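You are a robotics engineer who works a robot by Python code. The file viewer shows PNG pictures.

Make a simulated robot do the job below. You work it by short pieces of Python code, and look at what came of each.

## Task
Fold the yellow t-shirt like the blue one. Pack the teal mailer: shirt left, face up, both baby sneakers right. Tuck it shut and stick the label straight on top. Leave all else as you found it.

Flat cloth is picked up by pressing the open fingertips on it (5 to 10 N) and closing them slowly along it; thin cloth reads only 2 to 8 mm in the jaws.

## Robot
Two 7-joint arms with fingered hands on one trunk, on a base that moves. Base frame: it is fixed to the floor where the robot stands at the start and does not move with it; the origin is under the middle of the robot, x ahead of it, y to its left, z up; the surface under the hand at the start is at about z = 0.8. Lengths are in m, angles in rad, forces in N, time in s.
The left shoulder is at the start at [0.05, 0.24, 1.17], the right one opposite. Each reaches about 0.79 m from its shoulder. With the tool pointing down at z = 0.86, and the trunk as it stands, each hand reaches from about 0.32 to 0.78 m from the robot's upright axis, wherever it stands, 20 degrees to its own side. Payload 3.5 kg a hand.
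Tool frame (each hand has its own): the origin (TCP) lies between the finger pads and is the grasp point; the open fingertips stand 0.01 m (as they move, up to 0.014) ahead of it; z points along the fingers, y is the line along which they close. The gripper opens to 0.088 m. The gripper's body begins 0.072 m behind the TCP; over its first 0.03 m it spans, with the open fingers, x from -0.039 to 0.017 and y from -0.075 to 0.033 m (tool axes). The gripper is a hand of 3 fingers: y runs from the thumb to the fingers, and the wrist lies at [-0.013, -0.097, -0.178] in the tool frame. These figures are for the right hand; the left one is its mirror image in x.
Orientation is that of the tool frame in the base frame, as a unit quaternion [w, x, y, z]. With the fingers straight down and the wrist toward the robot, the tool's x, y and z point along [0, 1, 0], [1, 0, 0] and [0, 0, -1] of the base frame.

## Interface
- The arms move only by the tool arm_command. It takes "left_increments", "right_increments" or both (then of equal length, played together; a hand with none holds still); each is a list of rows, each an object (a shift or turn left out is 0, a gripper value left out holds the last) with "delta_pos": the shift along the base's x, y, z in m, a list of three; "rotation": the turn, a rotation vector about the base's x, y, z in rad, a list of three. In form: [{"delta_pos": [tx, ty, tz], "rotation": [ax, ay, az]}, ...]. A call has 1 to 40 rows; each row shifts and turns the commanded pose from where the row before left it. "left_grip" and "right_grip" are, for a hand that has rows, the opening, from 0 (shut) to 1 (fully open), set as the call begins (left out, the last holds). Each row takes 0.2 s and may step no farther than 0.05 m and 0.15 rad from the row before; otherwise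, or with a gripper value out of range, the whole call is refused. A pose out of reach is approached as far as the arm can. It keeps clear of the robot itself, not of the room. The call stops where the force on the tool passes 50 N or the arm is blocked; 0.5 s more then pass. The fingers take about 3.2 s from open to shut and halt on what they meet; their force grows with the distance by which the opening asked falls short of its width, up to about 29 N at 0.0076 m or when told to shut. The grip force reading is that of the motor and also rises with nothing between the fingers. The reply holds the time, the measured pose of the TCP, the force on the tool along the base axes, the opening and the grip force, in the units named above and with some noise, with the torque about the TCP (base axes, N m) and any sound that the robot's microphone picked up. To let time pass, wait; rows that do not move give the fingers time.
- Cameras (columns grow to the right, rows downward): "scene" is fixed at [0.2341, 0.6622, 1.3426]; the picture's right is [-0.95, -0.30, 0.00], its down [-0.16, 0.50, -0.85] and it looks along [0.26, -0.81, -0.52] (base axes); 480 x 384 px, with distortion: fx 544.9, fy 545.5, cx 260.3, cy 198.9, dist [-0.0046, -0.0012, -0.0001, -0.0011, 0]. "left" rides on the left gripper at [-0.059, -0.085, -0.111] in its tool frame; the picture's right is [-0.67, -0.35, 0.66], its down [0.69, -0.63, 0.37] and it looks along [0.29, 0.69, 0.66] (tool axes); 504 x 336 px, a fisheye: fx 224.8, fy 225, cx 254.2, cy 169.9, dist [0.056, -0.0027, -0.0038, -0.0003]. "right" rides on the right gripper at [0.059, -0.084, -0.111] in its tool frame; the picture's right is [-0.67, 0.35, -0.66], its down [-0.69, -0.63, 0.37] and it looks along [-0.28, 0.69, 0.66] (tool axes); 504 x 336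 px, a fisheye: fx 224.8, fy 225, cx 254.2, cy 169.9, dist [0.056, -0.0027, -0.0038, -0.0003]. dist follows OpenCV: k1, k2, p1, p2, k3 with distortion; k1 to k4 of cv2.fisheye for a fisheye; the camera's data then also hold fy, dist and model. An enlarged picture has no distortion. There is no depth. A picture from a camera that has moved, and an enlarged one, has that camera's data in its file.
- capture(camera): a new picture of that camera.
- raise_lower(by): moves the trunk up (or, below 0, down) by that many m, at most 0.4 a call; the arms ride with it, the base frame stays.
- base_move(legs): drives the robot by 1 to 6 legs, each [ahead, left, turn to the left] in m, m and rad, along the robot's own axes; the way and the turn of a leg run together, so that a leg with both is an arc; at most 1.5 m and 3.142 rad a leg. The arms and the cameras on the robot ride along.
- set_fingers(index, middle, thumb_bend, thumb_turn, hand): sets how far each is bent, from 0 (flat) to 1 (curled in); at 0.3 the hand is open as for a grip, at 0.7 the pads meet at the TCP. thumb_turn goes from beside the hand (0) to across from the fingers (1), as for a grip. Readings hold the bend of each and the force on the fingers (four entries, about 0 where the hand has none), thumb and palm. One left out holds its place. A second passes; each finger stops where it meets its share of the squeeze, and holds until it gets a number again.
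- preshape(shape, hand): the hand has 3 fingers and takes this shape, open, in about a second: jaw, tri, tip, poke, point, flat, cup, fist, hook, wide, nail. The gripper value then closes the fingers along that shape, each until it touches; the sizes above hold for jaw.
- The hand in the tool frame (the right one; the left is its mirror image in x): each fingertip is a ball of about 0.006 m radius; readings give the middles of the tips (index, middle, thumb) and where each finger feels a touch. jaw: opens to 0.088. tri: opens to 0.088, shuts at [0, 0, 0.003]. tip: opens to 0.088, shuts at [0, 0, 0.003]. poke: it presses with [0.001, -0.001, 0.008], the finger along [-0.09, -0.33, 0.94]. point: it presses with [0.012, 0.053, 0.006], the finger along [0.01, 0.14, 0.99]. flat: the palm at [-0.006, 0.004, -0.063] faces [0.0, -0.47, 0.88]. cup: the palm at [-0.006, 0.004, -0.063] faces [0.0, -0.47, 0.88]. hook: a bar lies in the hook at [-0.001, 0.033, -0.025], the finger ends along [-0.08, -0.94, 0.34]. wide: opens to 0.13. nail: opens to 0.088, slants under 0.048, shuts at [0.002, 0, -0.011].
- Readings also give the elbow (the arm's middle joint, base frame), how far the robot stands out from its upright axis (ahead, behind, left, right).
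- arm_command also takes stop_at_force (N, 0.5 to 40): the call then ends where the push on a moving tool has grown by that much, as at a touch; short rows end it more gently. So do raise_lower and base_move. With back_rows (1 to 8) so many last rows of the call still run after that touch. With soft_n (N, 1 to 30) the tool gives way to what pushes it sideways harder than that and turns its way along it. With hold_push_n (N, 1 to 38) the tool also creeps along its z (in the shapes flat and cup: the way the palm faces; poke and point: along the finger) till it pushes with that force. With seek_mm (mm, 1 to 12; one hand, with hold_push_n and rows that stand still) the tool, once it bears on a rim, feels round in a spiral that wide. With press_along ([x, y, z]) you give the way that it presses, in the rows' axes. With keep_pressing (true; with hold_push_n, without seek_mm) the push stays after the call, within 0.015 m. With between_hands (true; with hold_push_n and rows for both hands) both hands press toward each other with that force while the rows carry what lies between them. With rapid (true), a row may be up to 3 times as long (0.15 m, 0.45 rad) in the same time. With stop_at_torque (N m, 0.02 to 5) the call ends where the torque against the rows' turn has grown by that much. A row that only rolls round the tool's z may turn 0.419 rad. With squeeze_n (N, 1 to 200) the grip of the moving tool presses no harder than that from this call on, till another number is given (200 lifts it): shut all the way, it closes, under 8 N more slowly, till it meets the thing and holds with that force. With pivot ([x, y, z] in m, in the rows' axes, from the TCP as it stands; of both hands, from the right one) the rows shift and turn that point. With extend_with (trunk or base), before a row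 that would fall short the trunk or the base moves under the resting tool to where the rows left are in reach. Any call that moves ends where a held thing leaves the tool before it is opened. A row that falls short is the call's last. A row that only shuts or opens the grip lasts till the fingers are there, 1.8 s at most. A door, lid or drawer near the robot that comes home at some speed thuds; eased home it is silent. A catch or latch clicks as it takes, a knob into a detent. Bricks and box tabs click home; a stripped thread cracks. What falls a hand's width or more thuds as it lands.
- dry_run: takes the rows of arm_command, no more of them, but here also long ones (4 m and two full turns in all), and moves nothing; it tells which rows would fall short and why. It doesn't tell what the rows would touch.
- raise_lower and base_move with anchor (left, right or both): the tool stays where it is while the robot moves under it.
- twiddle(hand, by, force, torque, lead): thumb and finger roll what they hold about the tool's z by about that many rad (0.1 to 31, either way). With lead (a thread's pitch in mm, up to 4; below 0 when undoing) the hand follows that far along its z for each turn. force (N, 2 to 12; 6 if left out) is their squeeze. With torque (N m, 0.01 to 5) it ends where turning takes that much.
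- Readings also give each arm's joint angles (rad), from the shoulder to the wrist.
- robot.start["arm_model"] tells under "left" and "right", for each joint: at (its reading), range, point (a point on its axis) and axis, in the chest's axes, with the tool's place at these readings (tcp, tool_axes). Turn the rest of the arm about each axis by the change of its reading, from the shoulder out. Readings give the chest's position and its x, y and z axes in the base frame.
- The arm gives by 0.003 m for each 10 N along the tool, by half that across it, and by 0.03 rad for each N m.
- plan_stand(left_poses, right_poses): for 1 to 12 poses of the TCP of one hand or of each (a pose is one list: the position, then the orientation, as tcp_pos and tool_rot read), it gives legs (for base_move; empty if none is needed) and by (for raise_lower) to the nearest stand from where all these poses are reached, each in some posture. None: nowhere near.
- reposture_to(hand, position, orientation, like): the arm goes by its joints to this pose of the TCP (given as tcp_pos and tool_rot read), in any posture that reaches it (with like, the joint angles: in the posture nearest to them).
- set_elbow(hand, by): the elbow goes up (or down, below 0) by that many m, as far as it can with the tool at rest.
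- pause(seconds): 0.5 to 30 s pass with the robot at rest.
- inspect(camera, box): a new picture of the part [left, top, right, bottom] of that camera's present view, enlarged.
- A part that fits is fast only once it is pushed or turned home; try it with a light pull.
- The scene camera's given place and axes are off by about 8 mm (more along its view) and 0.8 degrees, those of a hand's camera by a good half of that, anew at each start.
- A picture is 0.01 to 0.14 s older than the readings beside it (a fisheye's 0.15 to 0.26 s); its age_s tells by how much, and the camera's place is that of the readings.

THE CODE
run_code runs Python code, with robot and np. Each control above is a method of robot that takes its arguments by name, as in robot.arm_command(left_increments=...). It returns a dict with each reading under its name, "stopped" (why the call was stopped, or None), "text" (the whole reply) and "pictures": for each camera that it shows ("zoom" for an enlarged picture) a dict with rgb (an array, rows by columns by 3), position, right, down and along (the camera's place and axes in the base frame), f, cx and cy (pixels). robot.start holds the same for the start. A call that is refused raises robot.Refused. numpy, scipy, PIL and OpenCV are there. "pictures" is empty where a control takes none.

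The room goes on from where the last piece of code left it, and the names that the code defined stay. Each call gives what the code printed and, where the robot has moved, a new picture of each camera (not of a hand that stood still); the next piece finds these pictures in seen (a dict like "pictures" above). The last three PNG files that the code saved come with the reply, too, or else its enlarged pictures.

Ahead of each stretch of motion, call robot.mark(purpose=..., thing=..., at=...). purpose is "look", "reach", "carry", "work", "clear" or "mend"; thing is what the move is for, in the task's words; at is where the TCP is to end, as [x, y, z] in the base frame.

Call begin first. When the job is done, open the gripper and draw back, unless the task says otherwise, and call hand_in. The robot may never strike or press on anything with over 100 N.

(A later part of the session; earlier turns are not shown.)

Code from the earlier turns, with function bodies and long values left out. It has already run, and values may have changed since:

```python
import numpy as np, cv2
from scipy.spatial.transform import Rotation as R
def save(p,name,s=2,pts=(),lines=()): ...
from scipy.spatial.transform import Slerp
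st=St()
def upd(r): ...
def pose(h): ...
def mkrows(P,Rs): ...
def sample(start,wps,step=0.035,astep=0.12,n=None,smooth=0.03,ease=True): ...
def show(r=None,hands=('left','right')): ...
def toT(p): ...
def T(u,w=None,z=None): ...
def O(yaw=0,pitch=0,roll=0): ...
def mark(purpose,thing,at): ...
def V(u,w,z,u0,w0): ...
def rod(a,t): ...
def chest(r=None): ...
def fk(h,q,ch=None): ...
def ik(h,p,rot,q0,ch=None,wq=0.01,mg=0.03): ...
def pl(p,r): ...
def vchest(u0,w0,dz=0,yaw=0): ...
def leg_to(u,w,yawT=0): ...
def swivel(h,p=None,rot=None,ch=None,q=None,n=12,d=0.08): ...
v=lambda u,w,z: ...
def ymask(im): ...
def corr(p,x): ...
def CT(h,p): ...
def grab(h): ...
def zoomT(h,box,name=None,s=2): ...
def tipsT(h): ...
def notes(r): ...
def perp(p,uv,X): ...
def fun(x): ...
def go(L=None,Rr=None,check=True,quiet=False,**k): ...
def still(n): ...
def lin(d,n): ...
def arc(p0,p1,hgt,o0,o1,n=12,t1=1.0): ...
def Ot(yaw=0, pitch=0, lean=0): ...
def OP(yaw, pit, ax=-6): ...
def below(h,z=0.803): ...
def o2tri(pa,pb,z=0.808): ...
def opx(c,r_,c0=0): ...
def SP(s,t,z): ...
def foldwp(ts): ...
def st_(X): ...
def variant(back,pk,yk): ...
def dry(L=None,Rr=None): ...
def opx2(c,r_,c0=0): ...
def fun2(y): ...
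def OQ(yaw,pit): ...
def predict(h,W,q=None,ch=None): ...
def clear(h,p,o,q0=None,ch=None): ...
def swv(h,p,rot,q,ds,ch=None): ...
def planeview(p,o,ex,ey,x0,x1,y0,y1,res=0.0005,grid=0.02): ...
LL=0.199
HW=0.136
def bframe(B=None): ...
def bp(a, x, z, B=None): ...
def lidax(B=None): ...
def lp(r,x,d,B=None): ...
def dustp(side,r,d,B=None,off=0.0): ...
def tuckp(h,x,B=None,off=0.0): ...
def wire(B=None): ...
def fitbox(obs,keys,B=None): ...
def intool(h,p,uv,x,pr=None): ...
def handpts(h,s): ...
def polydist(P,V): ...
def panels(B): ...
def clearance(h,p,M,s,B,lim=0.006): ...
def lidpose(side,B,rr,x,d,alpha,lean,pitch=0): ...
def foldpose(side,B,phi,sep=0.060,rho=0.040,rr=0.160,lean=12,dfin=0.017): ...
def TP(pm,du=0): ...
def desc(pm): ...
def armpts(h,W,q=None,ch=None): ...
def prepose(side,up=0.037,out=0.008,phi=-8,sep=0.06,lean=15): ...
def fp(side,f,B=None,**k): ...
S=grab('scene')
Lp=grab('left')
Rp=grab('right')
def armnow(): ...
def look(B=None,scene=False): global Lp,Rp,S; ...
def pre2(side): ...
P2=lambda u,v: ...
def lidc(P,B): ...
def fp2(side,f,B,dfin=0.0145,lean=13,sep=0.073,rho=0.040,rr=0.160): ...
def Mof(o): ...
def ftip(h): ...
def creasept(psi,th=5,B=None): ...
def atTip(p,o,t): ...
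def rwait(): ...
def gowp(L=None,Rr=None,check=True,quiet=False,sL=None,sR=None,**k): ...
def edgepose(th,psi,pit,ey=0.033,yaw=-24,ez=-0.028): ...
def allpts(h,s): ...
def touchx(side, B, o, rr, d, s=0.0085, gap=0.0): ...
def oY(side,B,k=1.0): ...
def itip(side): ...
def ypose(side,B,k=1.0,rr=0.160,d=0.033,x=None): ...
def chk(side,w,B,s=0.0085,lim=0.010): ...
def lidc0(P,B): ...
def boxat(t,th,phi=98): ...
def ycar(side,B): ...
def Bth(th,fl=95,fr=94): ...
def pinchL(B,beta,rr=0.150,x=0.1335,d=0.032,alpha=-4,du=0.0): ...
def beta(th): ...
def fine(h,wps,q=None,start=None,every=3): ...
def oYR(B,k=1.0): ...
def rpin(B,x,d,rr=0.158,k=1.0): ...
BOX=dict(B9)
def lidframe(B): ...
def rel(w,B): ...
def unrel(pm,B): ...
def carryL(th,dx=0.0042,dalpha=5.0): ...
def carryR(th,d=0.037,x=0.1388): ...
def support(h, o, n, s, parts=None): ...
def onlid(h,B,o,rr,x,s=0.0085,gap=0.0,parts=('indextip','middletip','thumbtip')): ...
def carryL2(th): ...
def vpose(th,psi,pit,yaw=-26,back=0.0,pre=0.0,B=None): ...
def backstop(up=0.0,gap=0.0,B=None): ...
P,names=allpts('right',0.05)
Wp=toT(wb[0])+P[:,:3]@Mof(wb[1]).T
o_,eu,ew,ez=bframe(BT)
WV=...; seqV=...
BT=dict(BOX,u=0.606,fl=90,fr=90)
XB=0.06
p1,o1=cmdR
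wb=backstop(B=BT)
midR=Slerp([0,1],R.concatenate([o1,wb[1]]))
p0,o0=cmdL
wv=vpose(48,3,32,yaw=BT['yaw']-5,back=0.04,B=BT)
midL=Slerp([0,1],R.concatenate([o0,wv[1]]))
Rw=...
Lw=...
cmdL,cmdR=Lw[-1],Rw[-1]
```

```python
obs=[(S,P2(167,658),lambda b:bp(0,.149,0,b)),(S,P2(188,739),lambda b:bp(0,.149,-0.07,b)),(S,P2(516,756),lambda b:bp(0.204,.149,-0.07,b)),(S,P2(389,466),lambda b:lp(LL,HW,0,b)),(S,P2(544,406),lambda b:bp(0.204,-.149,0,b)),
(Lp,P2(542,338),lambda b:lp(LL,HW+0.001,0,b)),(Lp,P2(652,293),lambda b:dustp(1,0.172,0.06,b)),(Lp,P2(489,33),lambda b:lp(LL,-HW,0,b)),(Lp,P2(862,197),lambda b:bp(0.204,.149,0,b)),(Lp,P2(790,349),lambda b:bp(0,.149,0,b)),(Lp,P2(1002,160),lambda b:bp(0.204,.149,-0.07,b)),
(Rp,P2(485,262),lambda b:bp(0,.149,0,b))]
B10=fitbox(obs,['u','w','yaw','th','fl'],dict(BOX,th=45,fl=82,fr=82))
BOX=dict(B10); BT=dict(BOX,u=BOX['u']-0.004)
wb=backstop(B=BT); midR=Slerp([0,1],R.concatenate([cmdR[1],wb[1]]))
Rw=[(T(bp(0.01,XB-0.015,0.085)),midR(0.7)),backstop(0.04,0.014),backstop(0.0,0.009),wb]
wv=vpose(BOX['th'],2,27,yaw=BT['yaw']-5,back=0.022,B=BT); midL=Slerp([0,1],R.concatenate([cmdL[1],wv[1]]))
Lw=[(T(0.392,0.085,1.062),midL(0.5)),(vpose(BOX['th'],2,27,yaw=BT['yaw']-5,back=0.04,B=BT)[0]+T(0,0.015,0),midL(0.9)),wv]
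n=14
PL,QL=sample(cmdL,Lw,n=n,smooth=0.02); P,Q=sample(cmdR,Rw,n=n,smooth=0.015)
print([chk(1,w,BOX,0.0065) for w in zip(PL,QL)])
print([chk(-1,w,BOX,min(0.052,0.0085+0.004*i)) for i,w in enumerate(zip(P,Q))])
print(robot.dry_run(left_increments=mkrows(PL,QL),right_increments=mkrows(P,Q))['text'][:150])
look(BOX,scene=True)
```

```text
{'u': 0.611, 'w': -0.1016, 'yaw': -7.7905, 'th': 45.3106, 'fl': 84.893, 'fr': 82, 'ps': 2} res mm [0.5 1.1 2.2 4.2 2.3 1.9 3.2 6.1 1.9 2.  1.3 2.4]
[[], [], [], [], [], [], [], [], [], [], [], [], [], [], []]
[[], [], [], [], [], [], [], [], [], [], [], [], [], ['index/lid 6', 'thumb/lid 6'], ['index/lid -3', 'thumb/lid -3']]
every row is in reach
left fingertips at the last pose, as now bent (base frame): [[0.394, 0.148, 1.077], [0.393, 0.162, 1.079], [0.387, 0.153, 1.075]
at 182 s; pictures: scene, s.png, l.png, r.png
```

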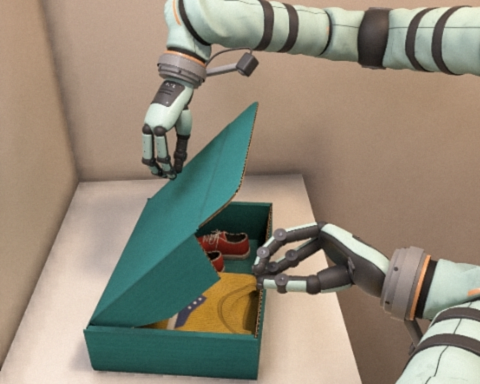

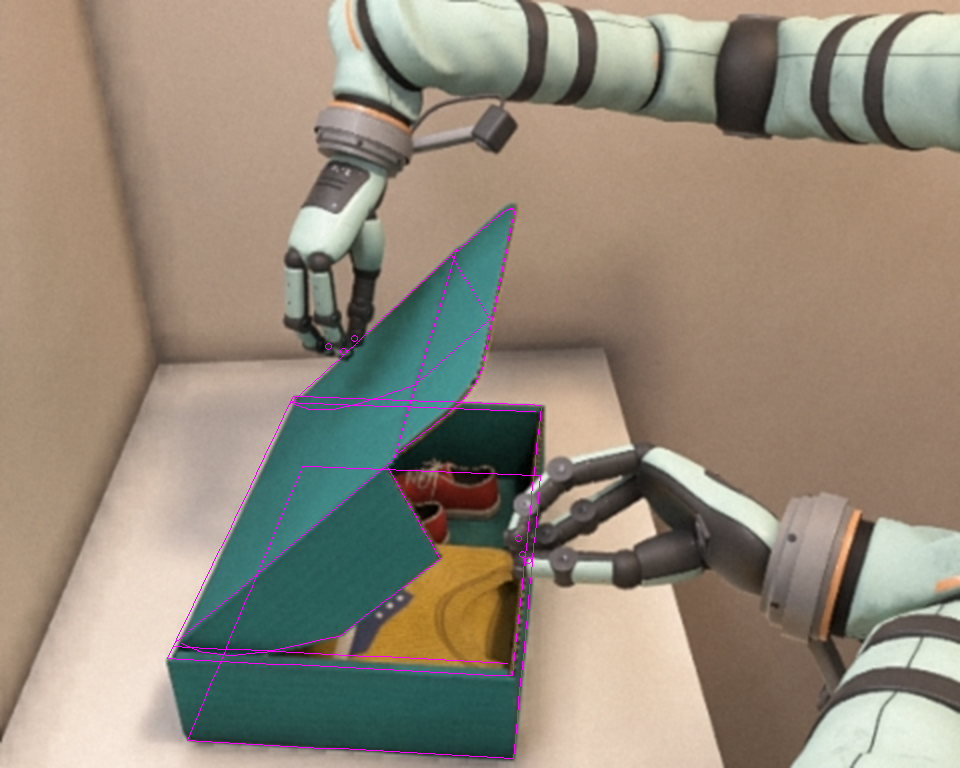

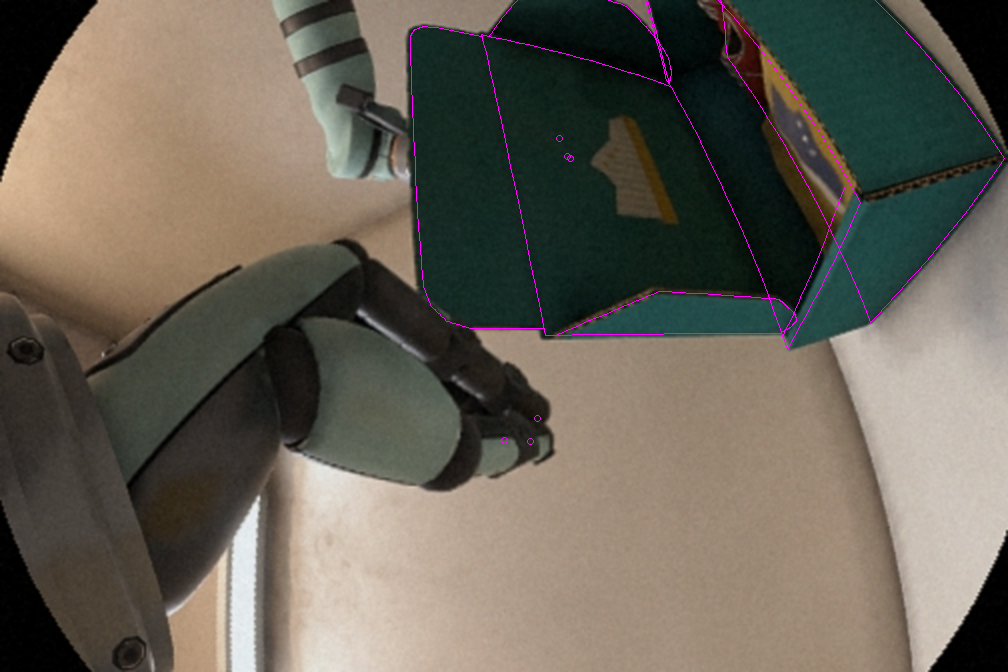

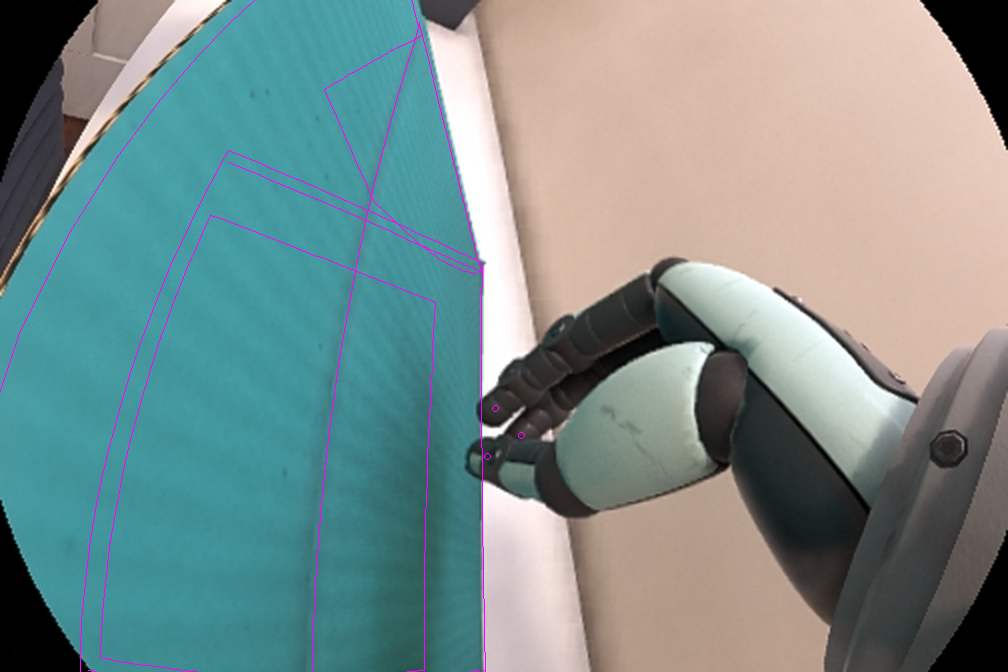

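```python
print(st.r['left_fingertips'],st.r['left_bend'])
mark('reach','front flap of the mailer',wv[0])
r=upd(robot.arm_command(left_increments=mkrows(PL,QL),right_increments=mkrows(P,Q),right_grip=0.66)); show(); notes(r); cmdL,cmdR=wv,wb
print(st.r['left_fingertips'],st.r['right_fingertips'],st.r.get('right_touch')); armnow()
look(BT,scene=True)
```

```text
[[-0.0049, 0.0013, 0.0035], [0.0092, 0.003, 0.0026], [0.0, -0.005, 0.0014]] [0.7, 0.71, 0.7, 1.0]
t 185.8 stopped None base [-0.0533, 0.1883, 0.362] trunk [-0.249, 0.205]
  left T [0.4189 0.0031 1.0789] yaw/pitch/roll [-12.7  27.1   0.2] F [0.3 1.  2.1] w 0.0 gf 3.0 ff [0.0, 0.0, 0.0, 0.0, 0.1, 0.0] elbT [0.319 0.296 1.054]
  right T [ 0.6295 -0.0447  0.8499] yaw/pitch/roll [79.1  0.   0.3] F [ 2.5 -0.7 -0.2] w 0.0863 gf 0.0 ff [0.0, 0.0, 0.1, 0.0, 1.2, 0.0] elbT [ 0.336 -0.148  1.064]
NOTES ["left joints allow a turn about the tool's z of: [2.967, -0.175]", "right joints allow a turn about the tool's z of: [2.967, -0.175]", 'stops so far: 1']
[[-0.0065, 0.0035, 0.0041], [0.0087, 0.0022, 0.0027], [0.0015, -0.0038, 0.0022]] [[0.0047, 0.0495, 0.0018], [-0.0086, 0.0482, 0.0034], [-0.0005, -0.0487, 0.0026]] [None, None, [0.0082, -0.0425, -0.0179]]
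left q [ 1.288 -0.175 -0.941  1.773  0.841 -2.473  2.063] elbow/fore/wrist [0.32  0.293 1.055] [0.314 0.205 1.092] [0.255 0.051 1.195]
right q [ 1.093  0.607 -0.565  0.686  2.035 -1.614 -0.88 ] elbow/fore/wrist [ 0.337 -0.151  1.063] [ 0.429 -0.164  1.041] [ 0.622 -0.143  1.03 ]
at 186 s; pictures: scene, right, left, s.png, l.png, r.png
```

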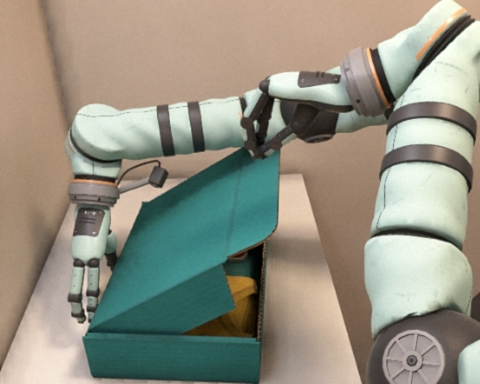

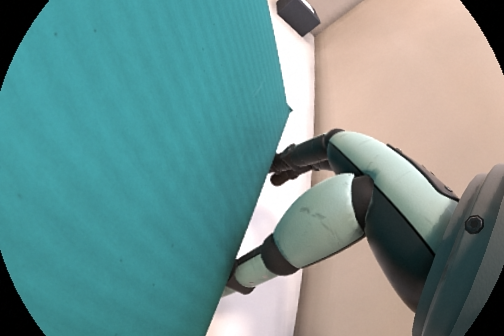

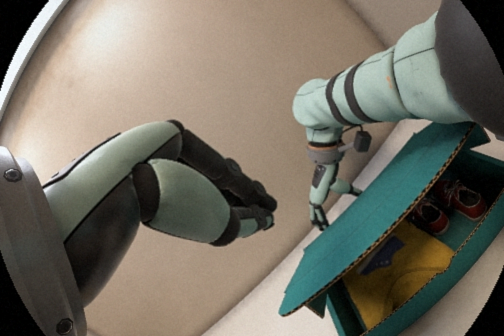

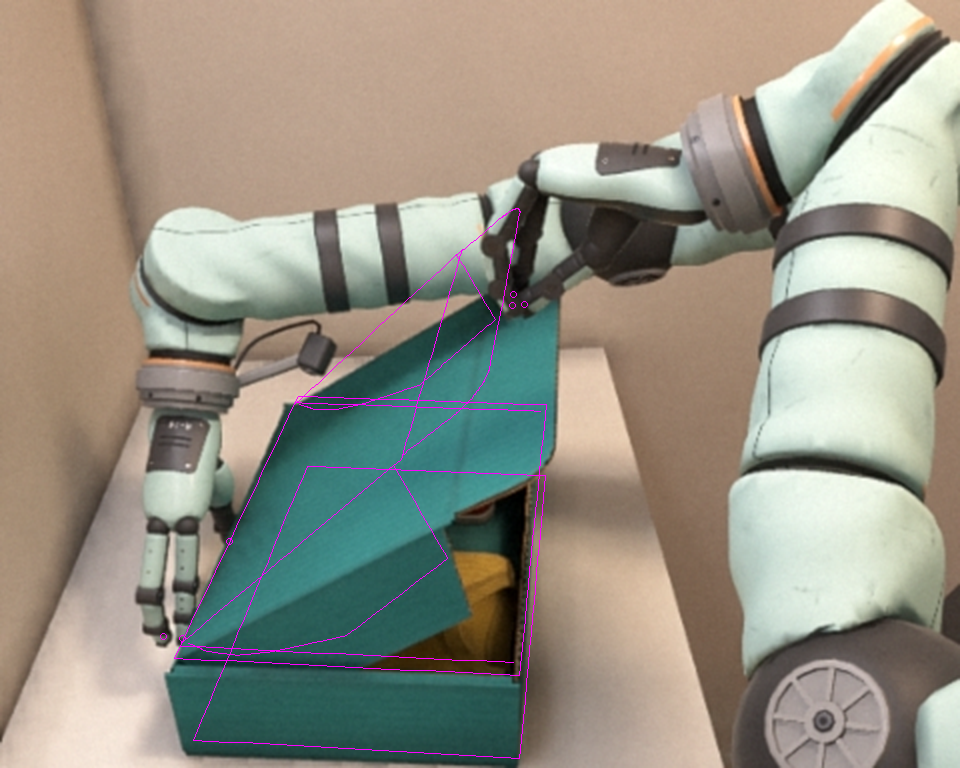

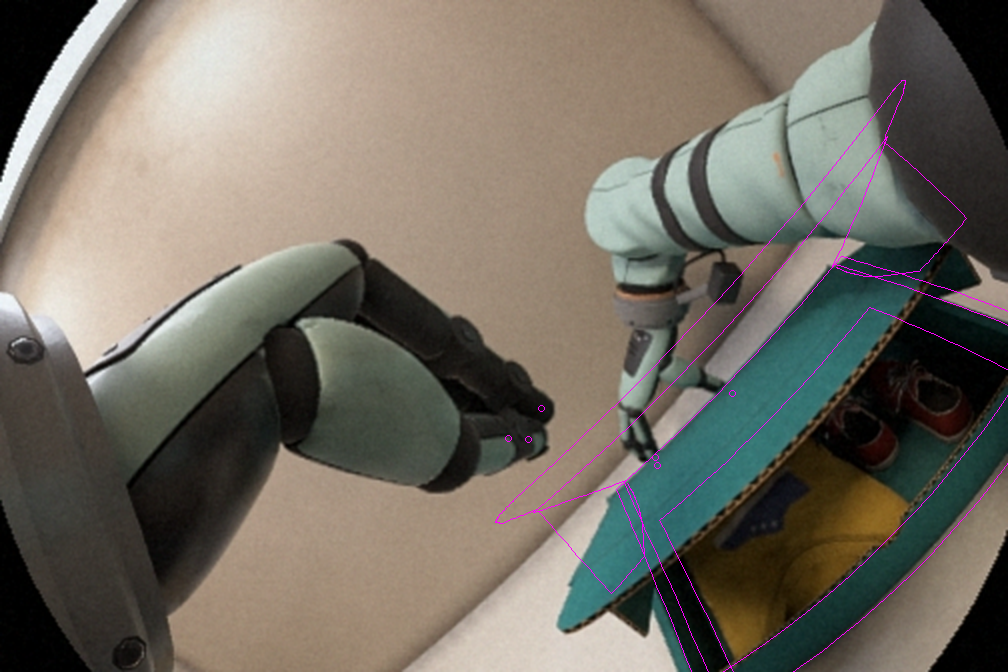

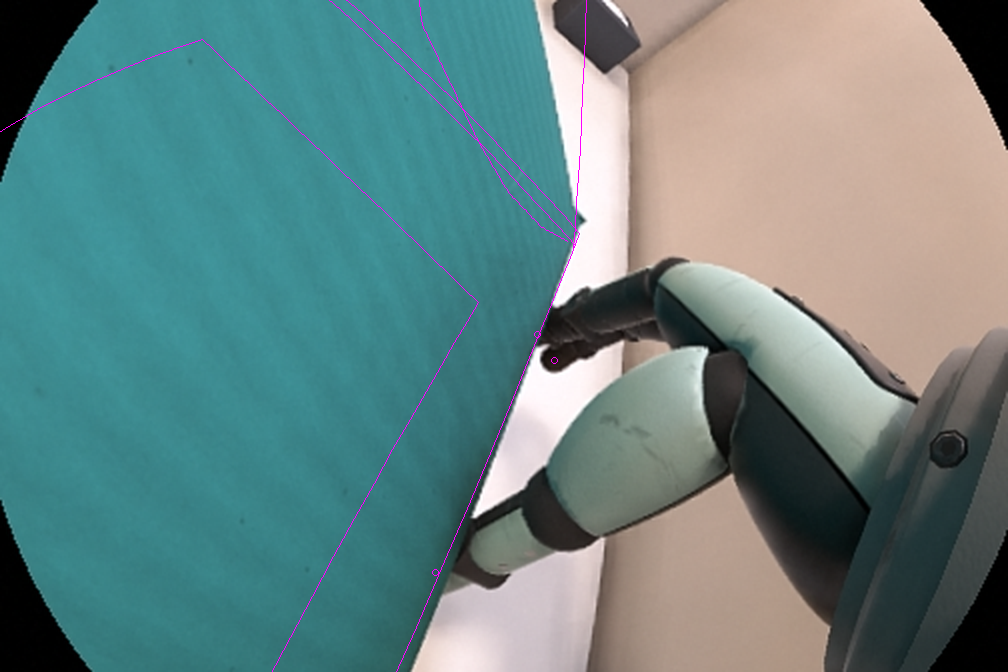

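```python
obs=[(S,P2(165,674),lambda b:bp(0,.149,0,b)),(S,P2(186,757),lambda b:bp(0,.149,-0.07,b)),(S,P2(446,527),lambda b:lp(LL,HW,0,b)),(S,P2(470,617),lambda b:dustp(1,0.172,0.06,b)),(S,P2(284,404),lambda b:bp(0,-.149,0,b)),
(Lp,P2(569,586),lambda b:lp(LL,HW+0.001,0,b)),(Lp,P2(646,633),lambda b:dustp(1,0.172,0.06,b)),(Lp,P2(609,497),lambda b:bp(0,.149,0,b)),(Lp,P2(829,266),lambda b:bp(0,-.149,0,b)),(Lp,P2(979,284),lambda b:dustp(-1,0.172,0.06,b)),
(Rp,P2(585,219),lambda b:bp(0,.149,0,b))]
B11=fitbox(obs,['u','w','yaw','th','fl'],dict(BT,th=61,fl=87,fr=87))
look(B11,scene=True)
Zl=zoomT('left',[250,180,400,336],'zl.png',2); save(Zl,'zl.png',2,lines=wire(B11),pts=list(tipsT('left')))
def boxc(P,B):
    o,eu,ew,ez=bframe(B); P=np.asarray(P)-o; return np.round(np.stack([-P@eu,P@ew,P@ez],-1),4)
pR,oR_=pose('right'); print(boxc(tipsT('right'),B11),boxc(toT(pR+oR_.apply(st.r['right_touch'][2])),B11))
```

```text
{'u': 0.6127, 'w': -0.0891, 'yaw': -6.6197, 'th': 57.403, 'fl': 87.8174, 'fr': 87, 'ps': 2} res mm [0.2 0.6 3.  0.3 1.6 1.4 1.1 3.  1.4 1.2 1.2]
[[-0.0106  0.0958 -0.0228]
 [-0.0237  0.0935 -0.0245]
 [-0.0084 -0.0025 -0.0237]] [-0.0003  0.0043 -0.0032]
at 186 s; pictures: l.png, r.png, zl.png
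```

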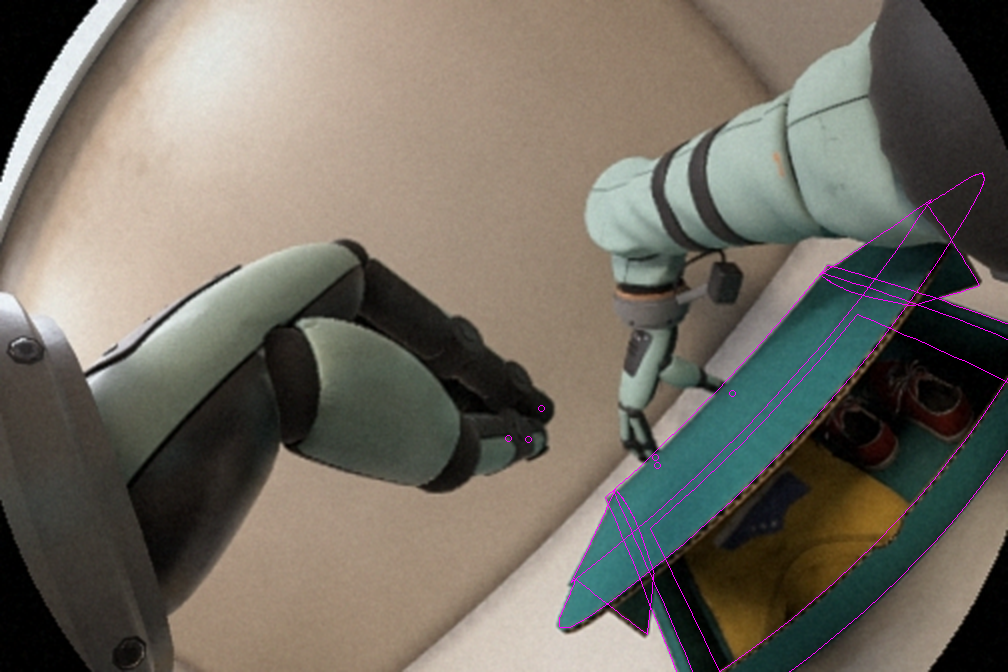

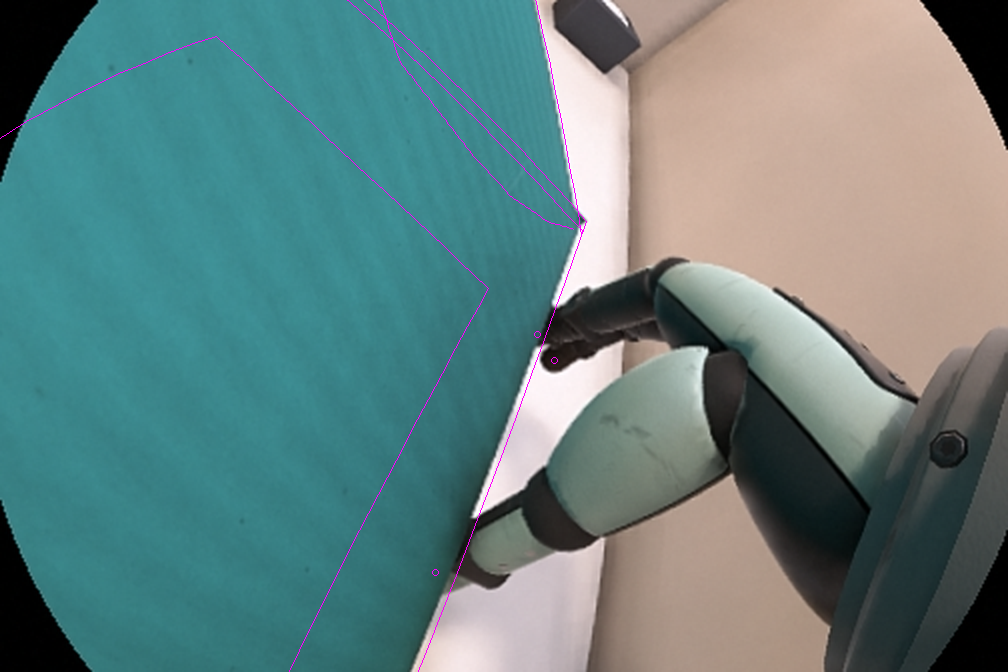

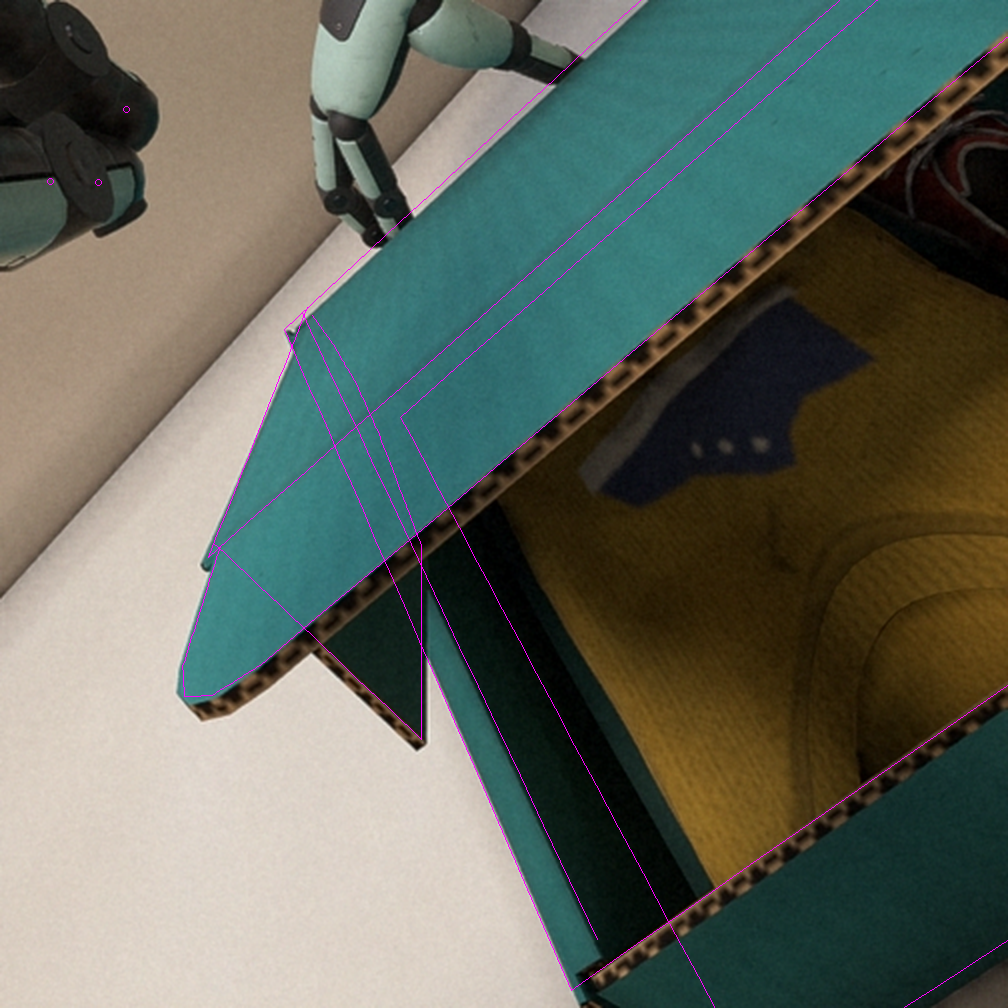

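```python
BOX=dict(B11,ps=3.5); XP=0.062
VREF=np.array([0.0,-0.0005,0.0085]); YV=BOX['yaw']-4
def polar(al,Rr,pit,B=None):
    a=np.radians(al); return atTip(bp(Rr*np.sin(a),XP,Rr*np.cos(a),B),O(YV,pit),VREF)
E=boxc(tuckp(0.061,XP,BOX),BOX); al0=np.degrees(np.arctan2(E[0],E[2])); print(al0,np.hypot(E[0],E[2]))
planV=[(al0+0.5,0.258,37),(al0+2,0.251,38),(al0+4,0.245,41),(65,0.239,46),(68.5,0.234,52),(72,0.226,58),(75,0.214,64),(77.5,0.200,67),(78.5,0.190,68)]
Lw=[polar(al0-6,0.287,31),polar(al0-1,0.281,35),polar(al0,0.267,37)]
print(dry(Lw+[polar(*a) for a in planV],None))
PL,QL=sample(cmdL,Lw,n=6,smooth=0.01); print([chk(1,w,BOX,0.004) for w in zip(PL,QL)])
mark('reach','front flap of the mailer',Lw[-1][0])
r=upd(robot.arm_command(left_increments=mkrows(PL,QL))); show(); notes(r); cmdL=Lw[-1]
look(BOX,scene=True)
Zl=zoomT('left',[225,165,325,265],'zl.png',2); save(Zl,'zl.png',2,lines=wire(BOX),pts=list(tipsT('left')))
Zs=zoomT('scene',[235,160,315,224],'zs.png',2); save(Zs,'zs.png',2,lines=wire(BOX),pts=list(tipsT('left')))
print(st.r['left_fingertips'])
```

```text
58.22356506946987 0.25996655554128495
every row is in reach
[[], [], [], [], [], [], ['indextip/tuck 5', 'middletip/tuck 4', 'thumbtip/tuck 6']]
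t 187.6 stopped None base [-0.0533, 0.1882, 0.362] trunk [-0.249, 0.205]
  left T [0.3891 0.0004 1.02  ] yaw/pitch/roll [-10.4  37.3   0.5] F [ 0.4 -2.2  0.4] w 0.0 gf 3.1 ff [0.0, 0.0, 0.1, 0.1, 0.0, 0.1] elbT [0.333 0.303 1.074]
  right T [ 0.6294 -0.0445  0.8498] yaw/pitch/roll [79.1  0.   0.3] F [ 1.3 -0.8 -0.3] w 0.0871 gf 0.1 ff [0.1, 0.1, 0.0, 0.0, 0.8, 0.0] elbT [ 0.335 -0.15   1.063]
NOTES ["left joints allow a turn about the tool's z of: [1.92, -0.175]", 'stops so far: 1']
[[-0.0065, 0.0035, 0.0041], [0.0087, 0.0022, 0.0027], [0.0015, -0.0038, 0.0022]]
at 188 s; pictures: scene, left, r.png, zl.png, zs.png
```

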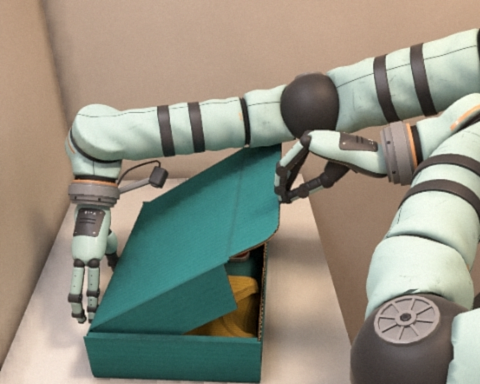

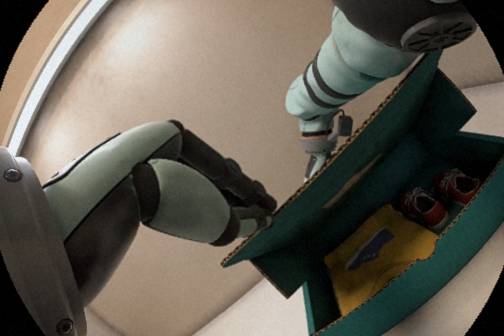

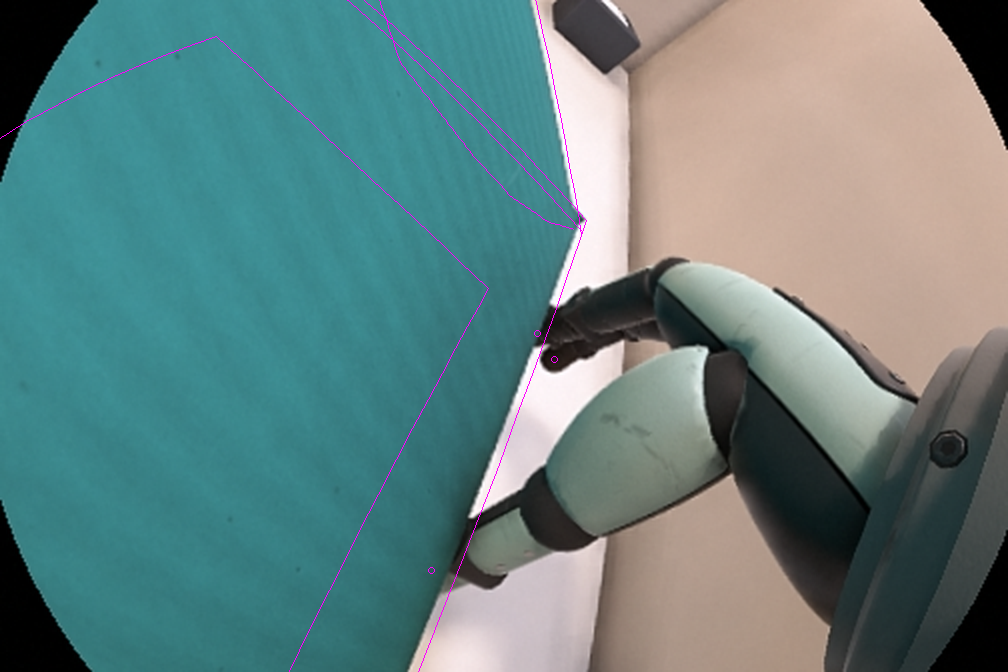

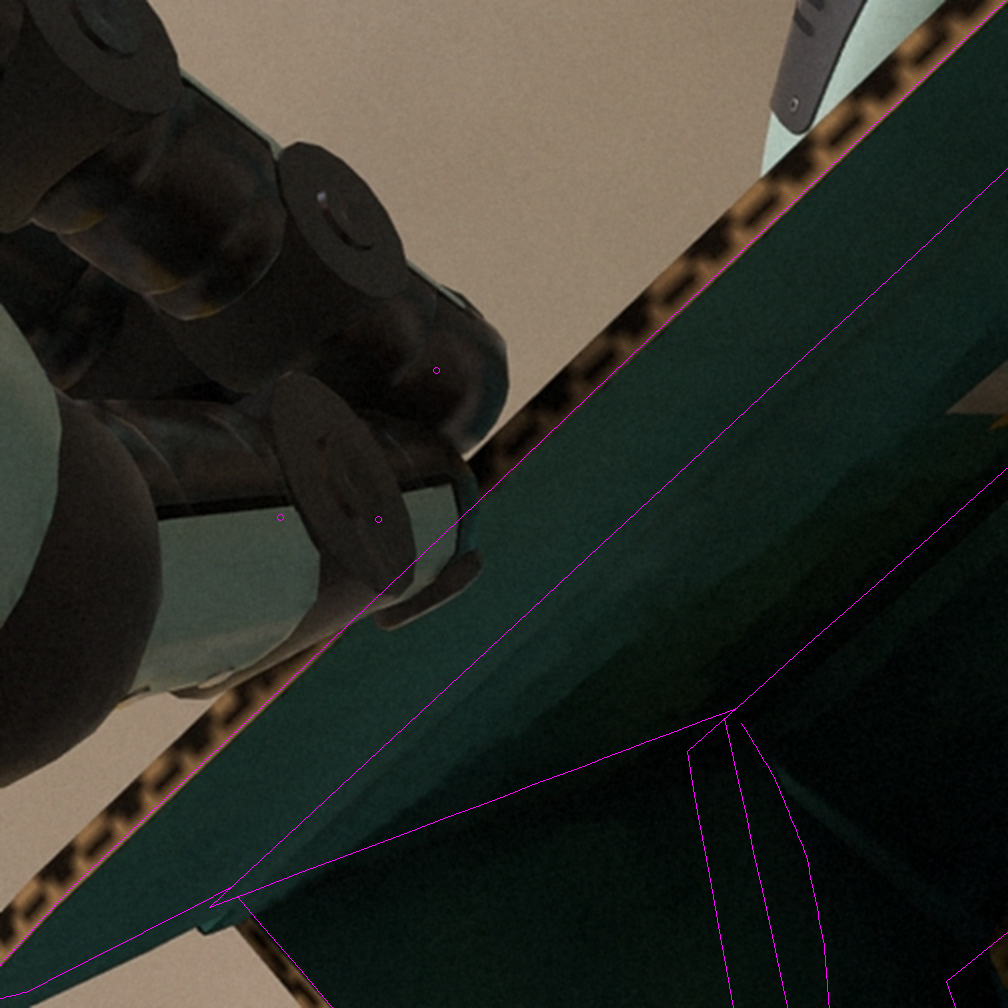

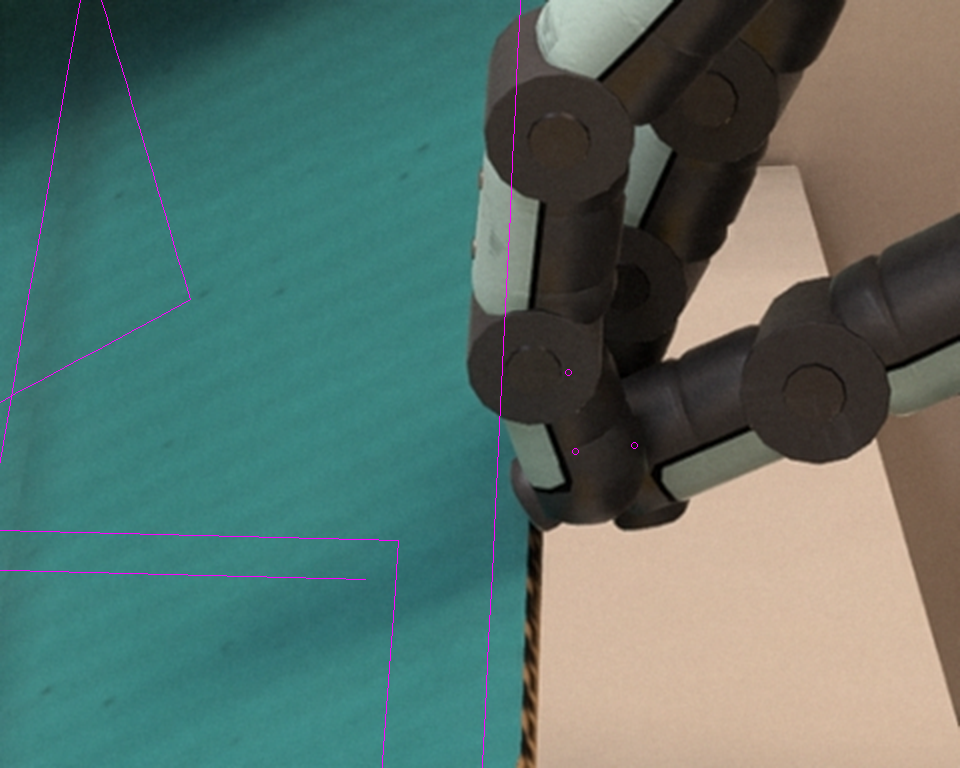

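```python
al0=57.9
Lw=[polar(al0,0.2645,37),polar(al0+0.4,0.261,37),polar(al0+1.3,0.256,38),polar(al0+2.6,0.251,39.5),polar(al0+4.2,0.246,42)]
mark('work','front flap of the mailer',Lw[-1][0])
r=gowp(Lw,None,sL=cmdL); cmdL=Lw[-1]
print(st.r.get('left_touch'),st.r.get('right_touch'),st.r['left_fingertips'])
look(dict(BOX,ps=25),scene=True)
```

```text
t 189.1 stopped None base [-0.0534, 0.1882, 0.362] trunk [-0.249, 0.205]
  left T [ 0.3924 -0.0009  0.9977] yaw/pitch/roll [-10.7  42.2   0.1] F [-14.2   1.9  10.7] w 0.0 gf 5.9 ff [0.1, 0.0, 0.1, 0.1, 19.4, 0.0] elbT [0.335 0.304 1.079]
  right T [ 0.6297 -0.0448  0.8507] yaw/pitch/roll [79.1  0.2  0.4] F [11.7 -3.4 -0.6] w 0.082 gf 3.5 ff [4.3, 0.0, 0.0, 0.1, 6.1, 0.0] elbT [ 0.338 -0.146  1.066]
NOTES ["left joints allow a turn about the tool's z of: [1.571, -0.349]", 'stops so far: 1']
[None, None, [0.0011, -0.0018, 0.0058]] [[0.0099, 0.0405, -0.0173], None, [0.0039, -0.0437, -0.018]] [[-0.0055, 0.0016, 0.003], [0.0089, 0.0023, 0.0023], [0.0015, -0.0038, 0.0022]]
at 189 s; pictures: scene, right, left, s.png, l.png, r.png
```

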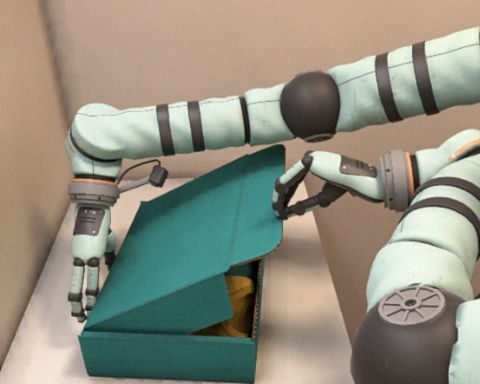

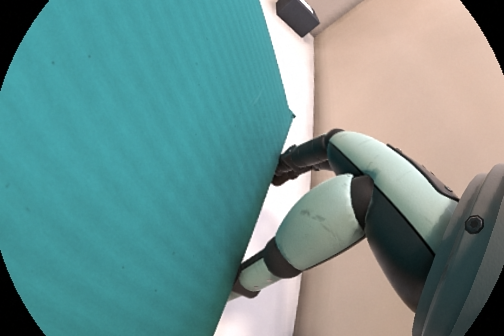

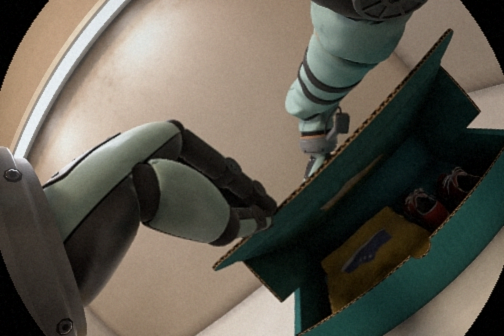

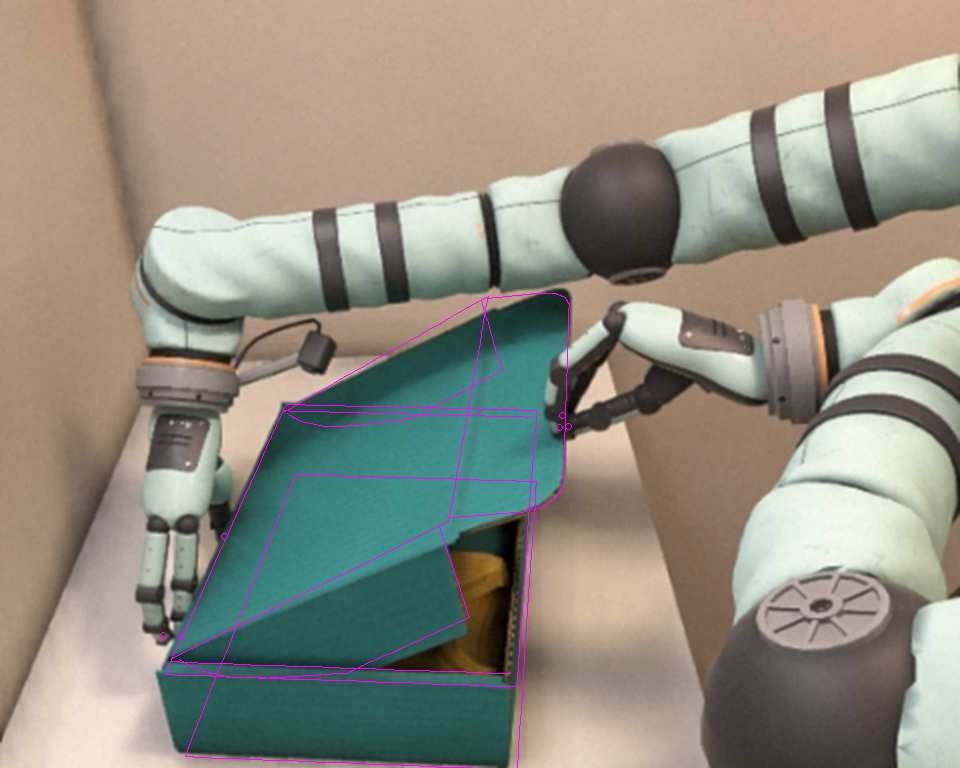

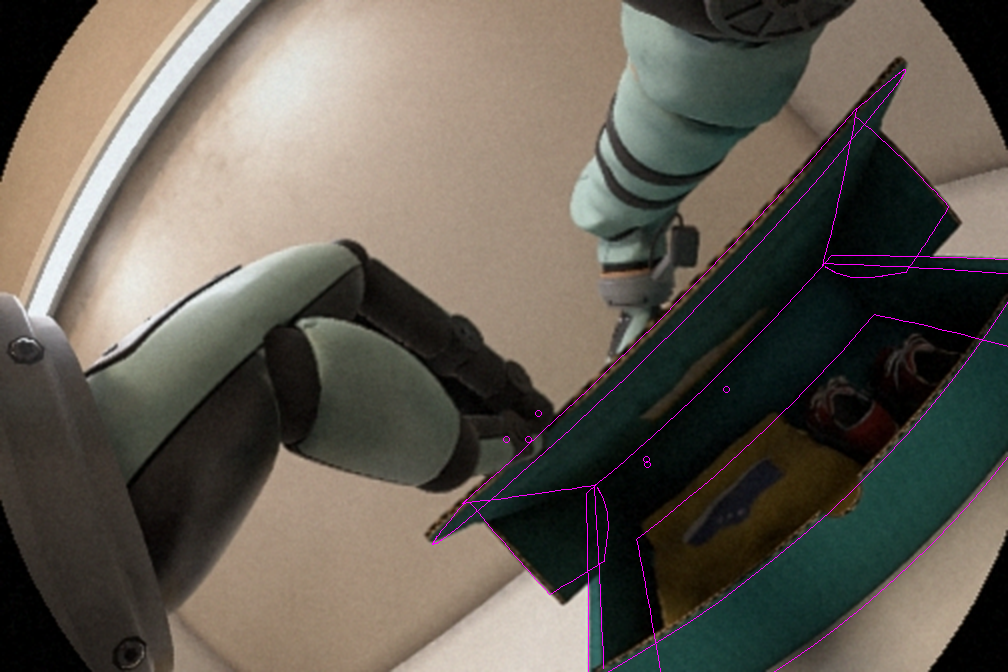

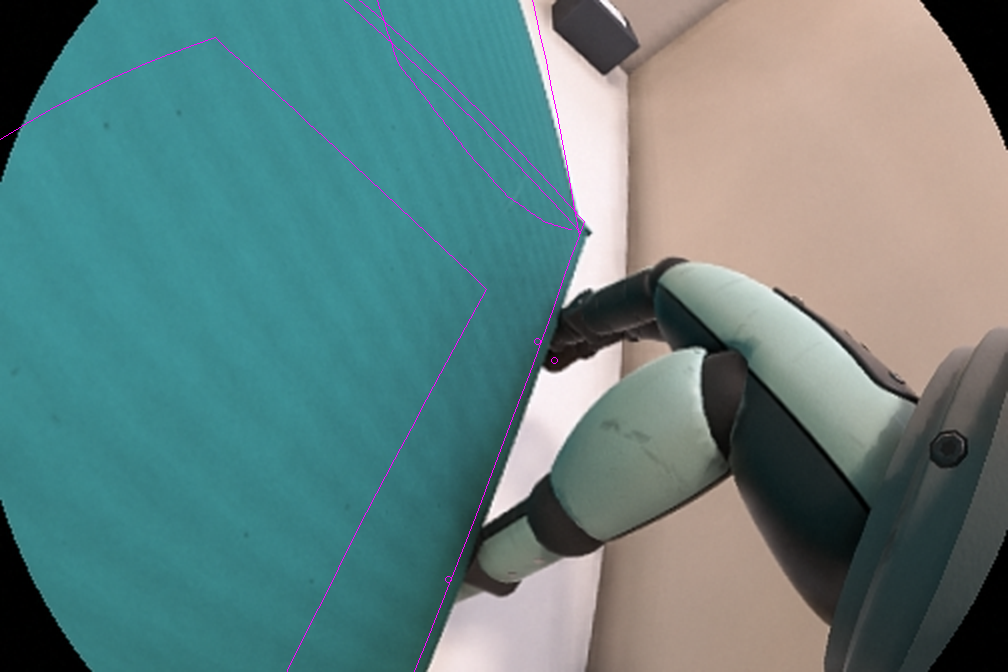

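```python
import inspect as _i
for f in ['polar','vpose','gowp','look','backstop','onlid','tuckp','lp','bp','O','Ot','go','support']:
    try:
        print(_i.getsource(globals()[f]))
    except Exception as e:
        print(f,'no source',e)
print(BOX, XP, YV)
print(cmdL, cmdR)
look(BOX)
```

```text
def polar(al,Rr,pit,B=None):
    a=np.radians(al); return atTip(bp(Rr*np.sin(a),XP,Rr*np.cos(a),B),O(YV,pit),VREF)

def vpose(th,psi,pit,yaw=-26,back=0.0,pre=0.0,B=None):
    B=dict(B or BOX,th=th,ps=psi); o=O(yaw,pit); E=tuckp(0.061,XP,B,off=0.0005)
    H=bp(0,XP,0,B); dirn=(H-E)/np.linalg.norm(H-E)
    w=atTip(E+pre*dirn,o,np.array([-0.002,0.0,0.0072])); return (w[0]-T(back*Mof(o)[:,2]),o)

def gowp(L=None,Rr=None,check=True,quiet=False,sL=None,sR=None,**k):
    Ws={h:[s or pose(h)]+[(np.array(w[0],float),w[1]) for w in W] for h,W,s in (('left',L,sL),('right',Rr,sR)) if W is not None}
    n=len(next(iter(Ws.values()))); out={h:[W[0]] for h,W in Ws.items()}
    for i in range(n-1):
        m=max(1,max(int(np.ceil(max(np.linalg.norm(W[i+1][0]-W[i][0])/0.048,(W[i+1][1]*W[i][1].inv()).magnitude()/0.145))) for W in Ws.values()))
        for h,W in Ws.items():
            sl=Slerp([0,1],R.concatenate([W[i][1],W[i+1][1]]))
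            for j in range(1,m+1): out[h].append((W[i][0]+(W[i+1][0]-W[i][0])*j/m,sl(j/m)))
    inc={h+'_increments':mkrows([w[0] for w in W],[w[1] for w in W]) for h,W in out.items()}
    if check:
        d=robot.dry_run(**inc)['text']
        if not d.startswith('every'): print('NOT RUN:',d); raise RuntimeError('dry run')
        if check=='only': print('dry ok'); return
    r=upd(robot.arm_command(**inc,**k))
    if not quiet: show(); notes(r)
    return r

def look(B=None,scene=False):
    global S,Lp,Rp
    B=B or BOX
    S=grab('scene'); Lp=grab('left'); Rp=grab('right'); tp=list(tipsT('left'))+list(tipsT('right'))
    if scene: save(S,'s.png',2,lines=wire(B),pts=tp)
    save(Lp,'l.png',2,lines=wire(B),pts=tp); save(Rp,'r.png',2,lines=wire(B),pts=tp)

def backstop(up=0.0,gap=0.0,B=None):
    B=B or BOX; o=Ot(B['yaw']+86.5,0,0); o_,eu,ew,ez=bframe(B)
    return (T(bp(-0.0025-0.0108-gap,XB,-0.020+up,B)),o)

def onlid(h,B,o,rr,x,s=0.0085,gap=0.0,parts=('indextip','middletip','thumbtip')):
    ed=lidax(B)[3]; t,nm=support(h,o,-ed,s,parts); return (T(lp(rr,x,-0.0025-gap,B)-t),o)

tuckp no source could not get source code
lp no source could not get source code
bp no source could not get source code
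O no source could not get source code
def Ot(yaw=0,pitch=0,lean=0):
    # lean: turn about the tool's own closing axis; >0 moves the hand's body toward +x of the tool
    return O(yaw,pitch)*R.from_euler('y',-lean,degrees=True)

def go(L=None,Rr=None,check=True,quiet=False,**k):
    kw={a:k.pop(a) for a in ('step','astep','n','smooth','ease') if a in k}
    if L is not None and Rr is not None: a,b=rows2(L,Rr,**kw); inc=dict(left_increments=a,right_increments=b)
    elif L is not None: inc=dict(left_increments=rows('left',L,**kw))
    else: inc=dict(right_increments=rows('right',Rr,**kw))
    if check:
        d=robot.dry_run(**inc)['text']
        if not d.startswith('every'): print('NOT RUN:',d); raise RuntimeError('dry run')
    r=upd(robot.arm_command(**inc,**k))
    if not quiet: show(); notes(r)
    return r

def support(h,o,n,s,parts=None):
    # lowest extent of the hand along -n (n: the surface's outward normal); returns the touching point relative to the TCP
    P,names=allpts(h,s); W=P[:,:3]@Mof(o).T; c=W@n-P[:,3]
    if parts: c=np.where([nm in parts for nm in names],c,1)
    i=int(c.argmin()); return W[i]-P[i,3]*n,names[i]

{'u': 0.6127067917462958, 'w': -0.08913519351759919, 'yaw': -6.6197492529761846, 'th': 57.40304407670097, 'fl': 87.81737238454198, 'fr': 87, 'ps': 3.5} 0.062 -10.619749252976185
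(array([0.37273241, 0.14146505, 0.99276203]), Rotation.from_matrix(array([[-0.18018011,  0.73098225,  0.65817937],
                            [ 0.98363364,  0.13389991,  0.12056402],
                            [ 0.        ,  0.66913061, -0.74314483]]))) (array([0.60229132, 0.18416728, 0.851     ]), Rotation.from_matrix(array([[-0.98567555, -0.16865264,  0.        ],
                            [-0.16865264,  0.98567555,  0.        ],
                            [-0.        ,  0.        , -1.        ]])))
at 189 s; pictures: l.png, r.png
```

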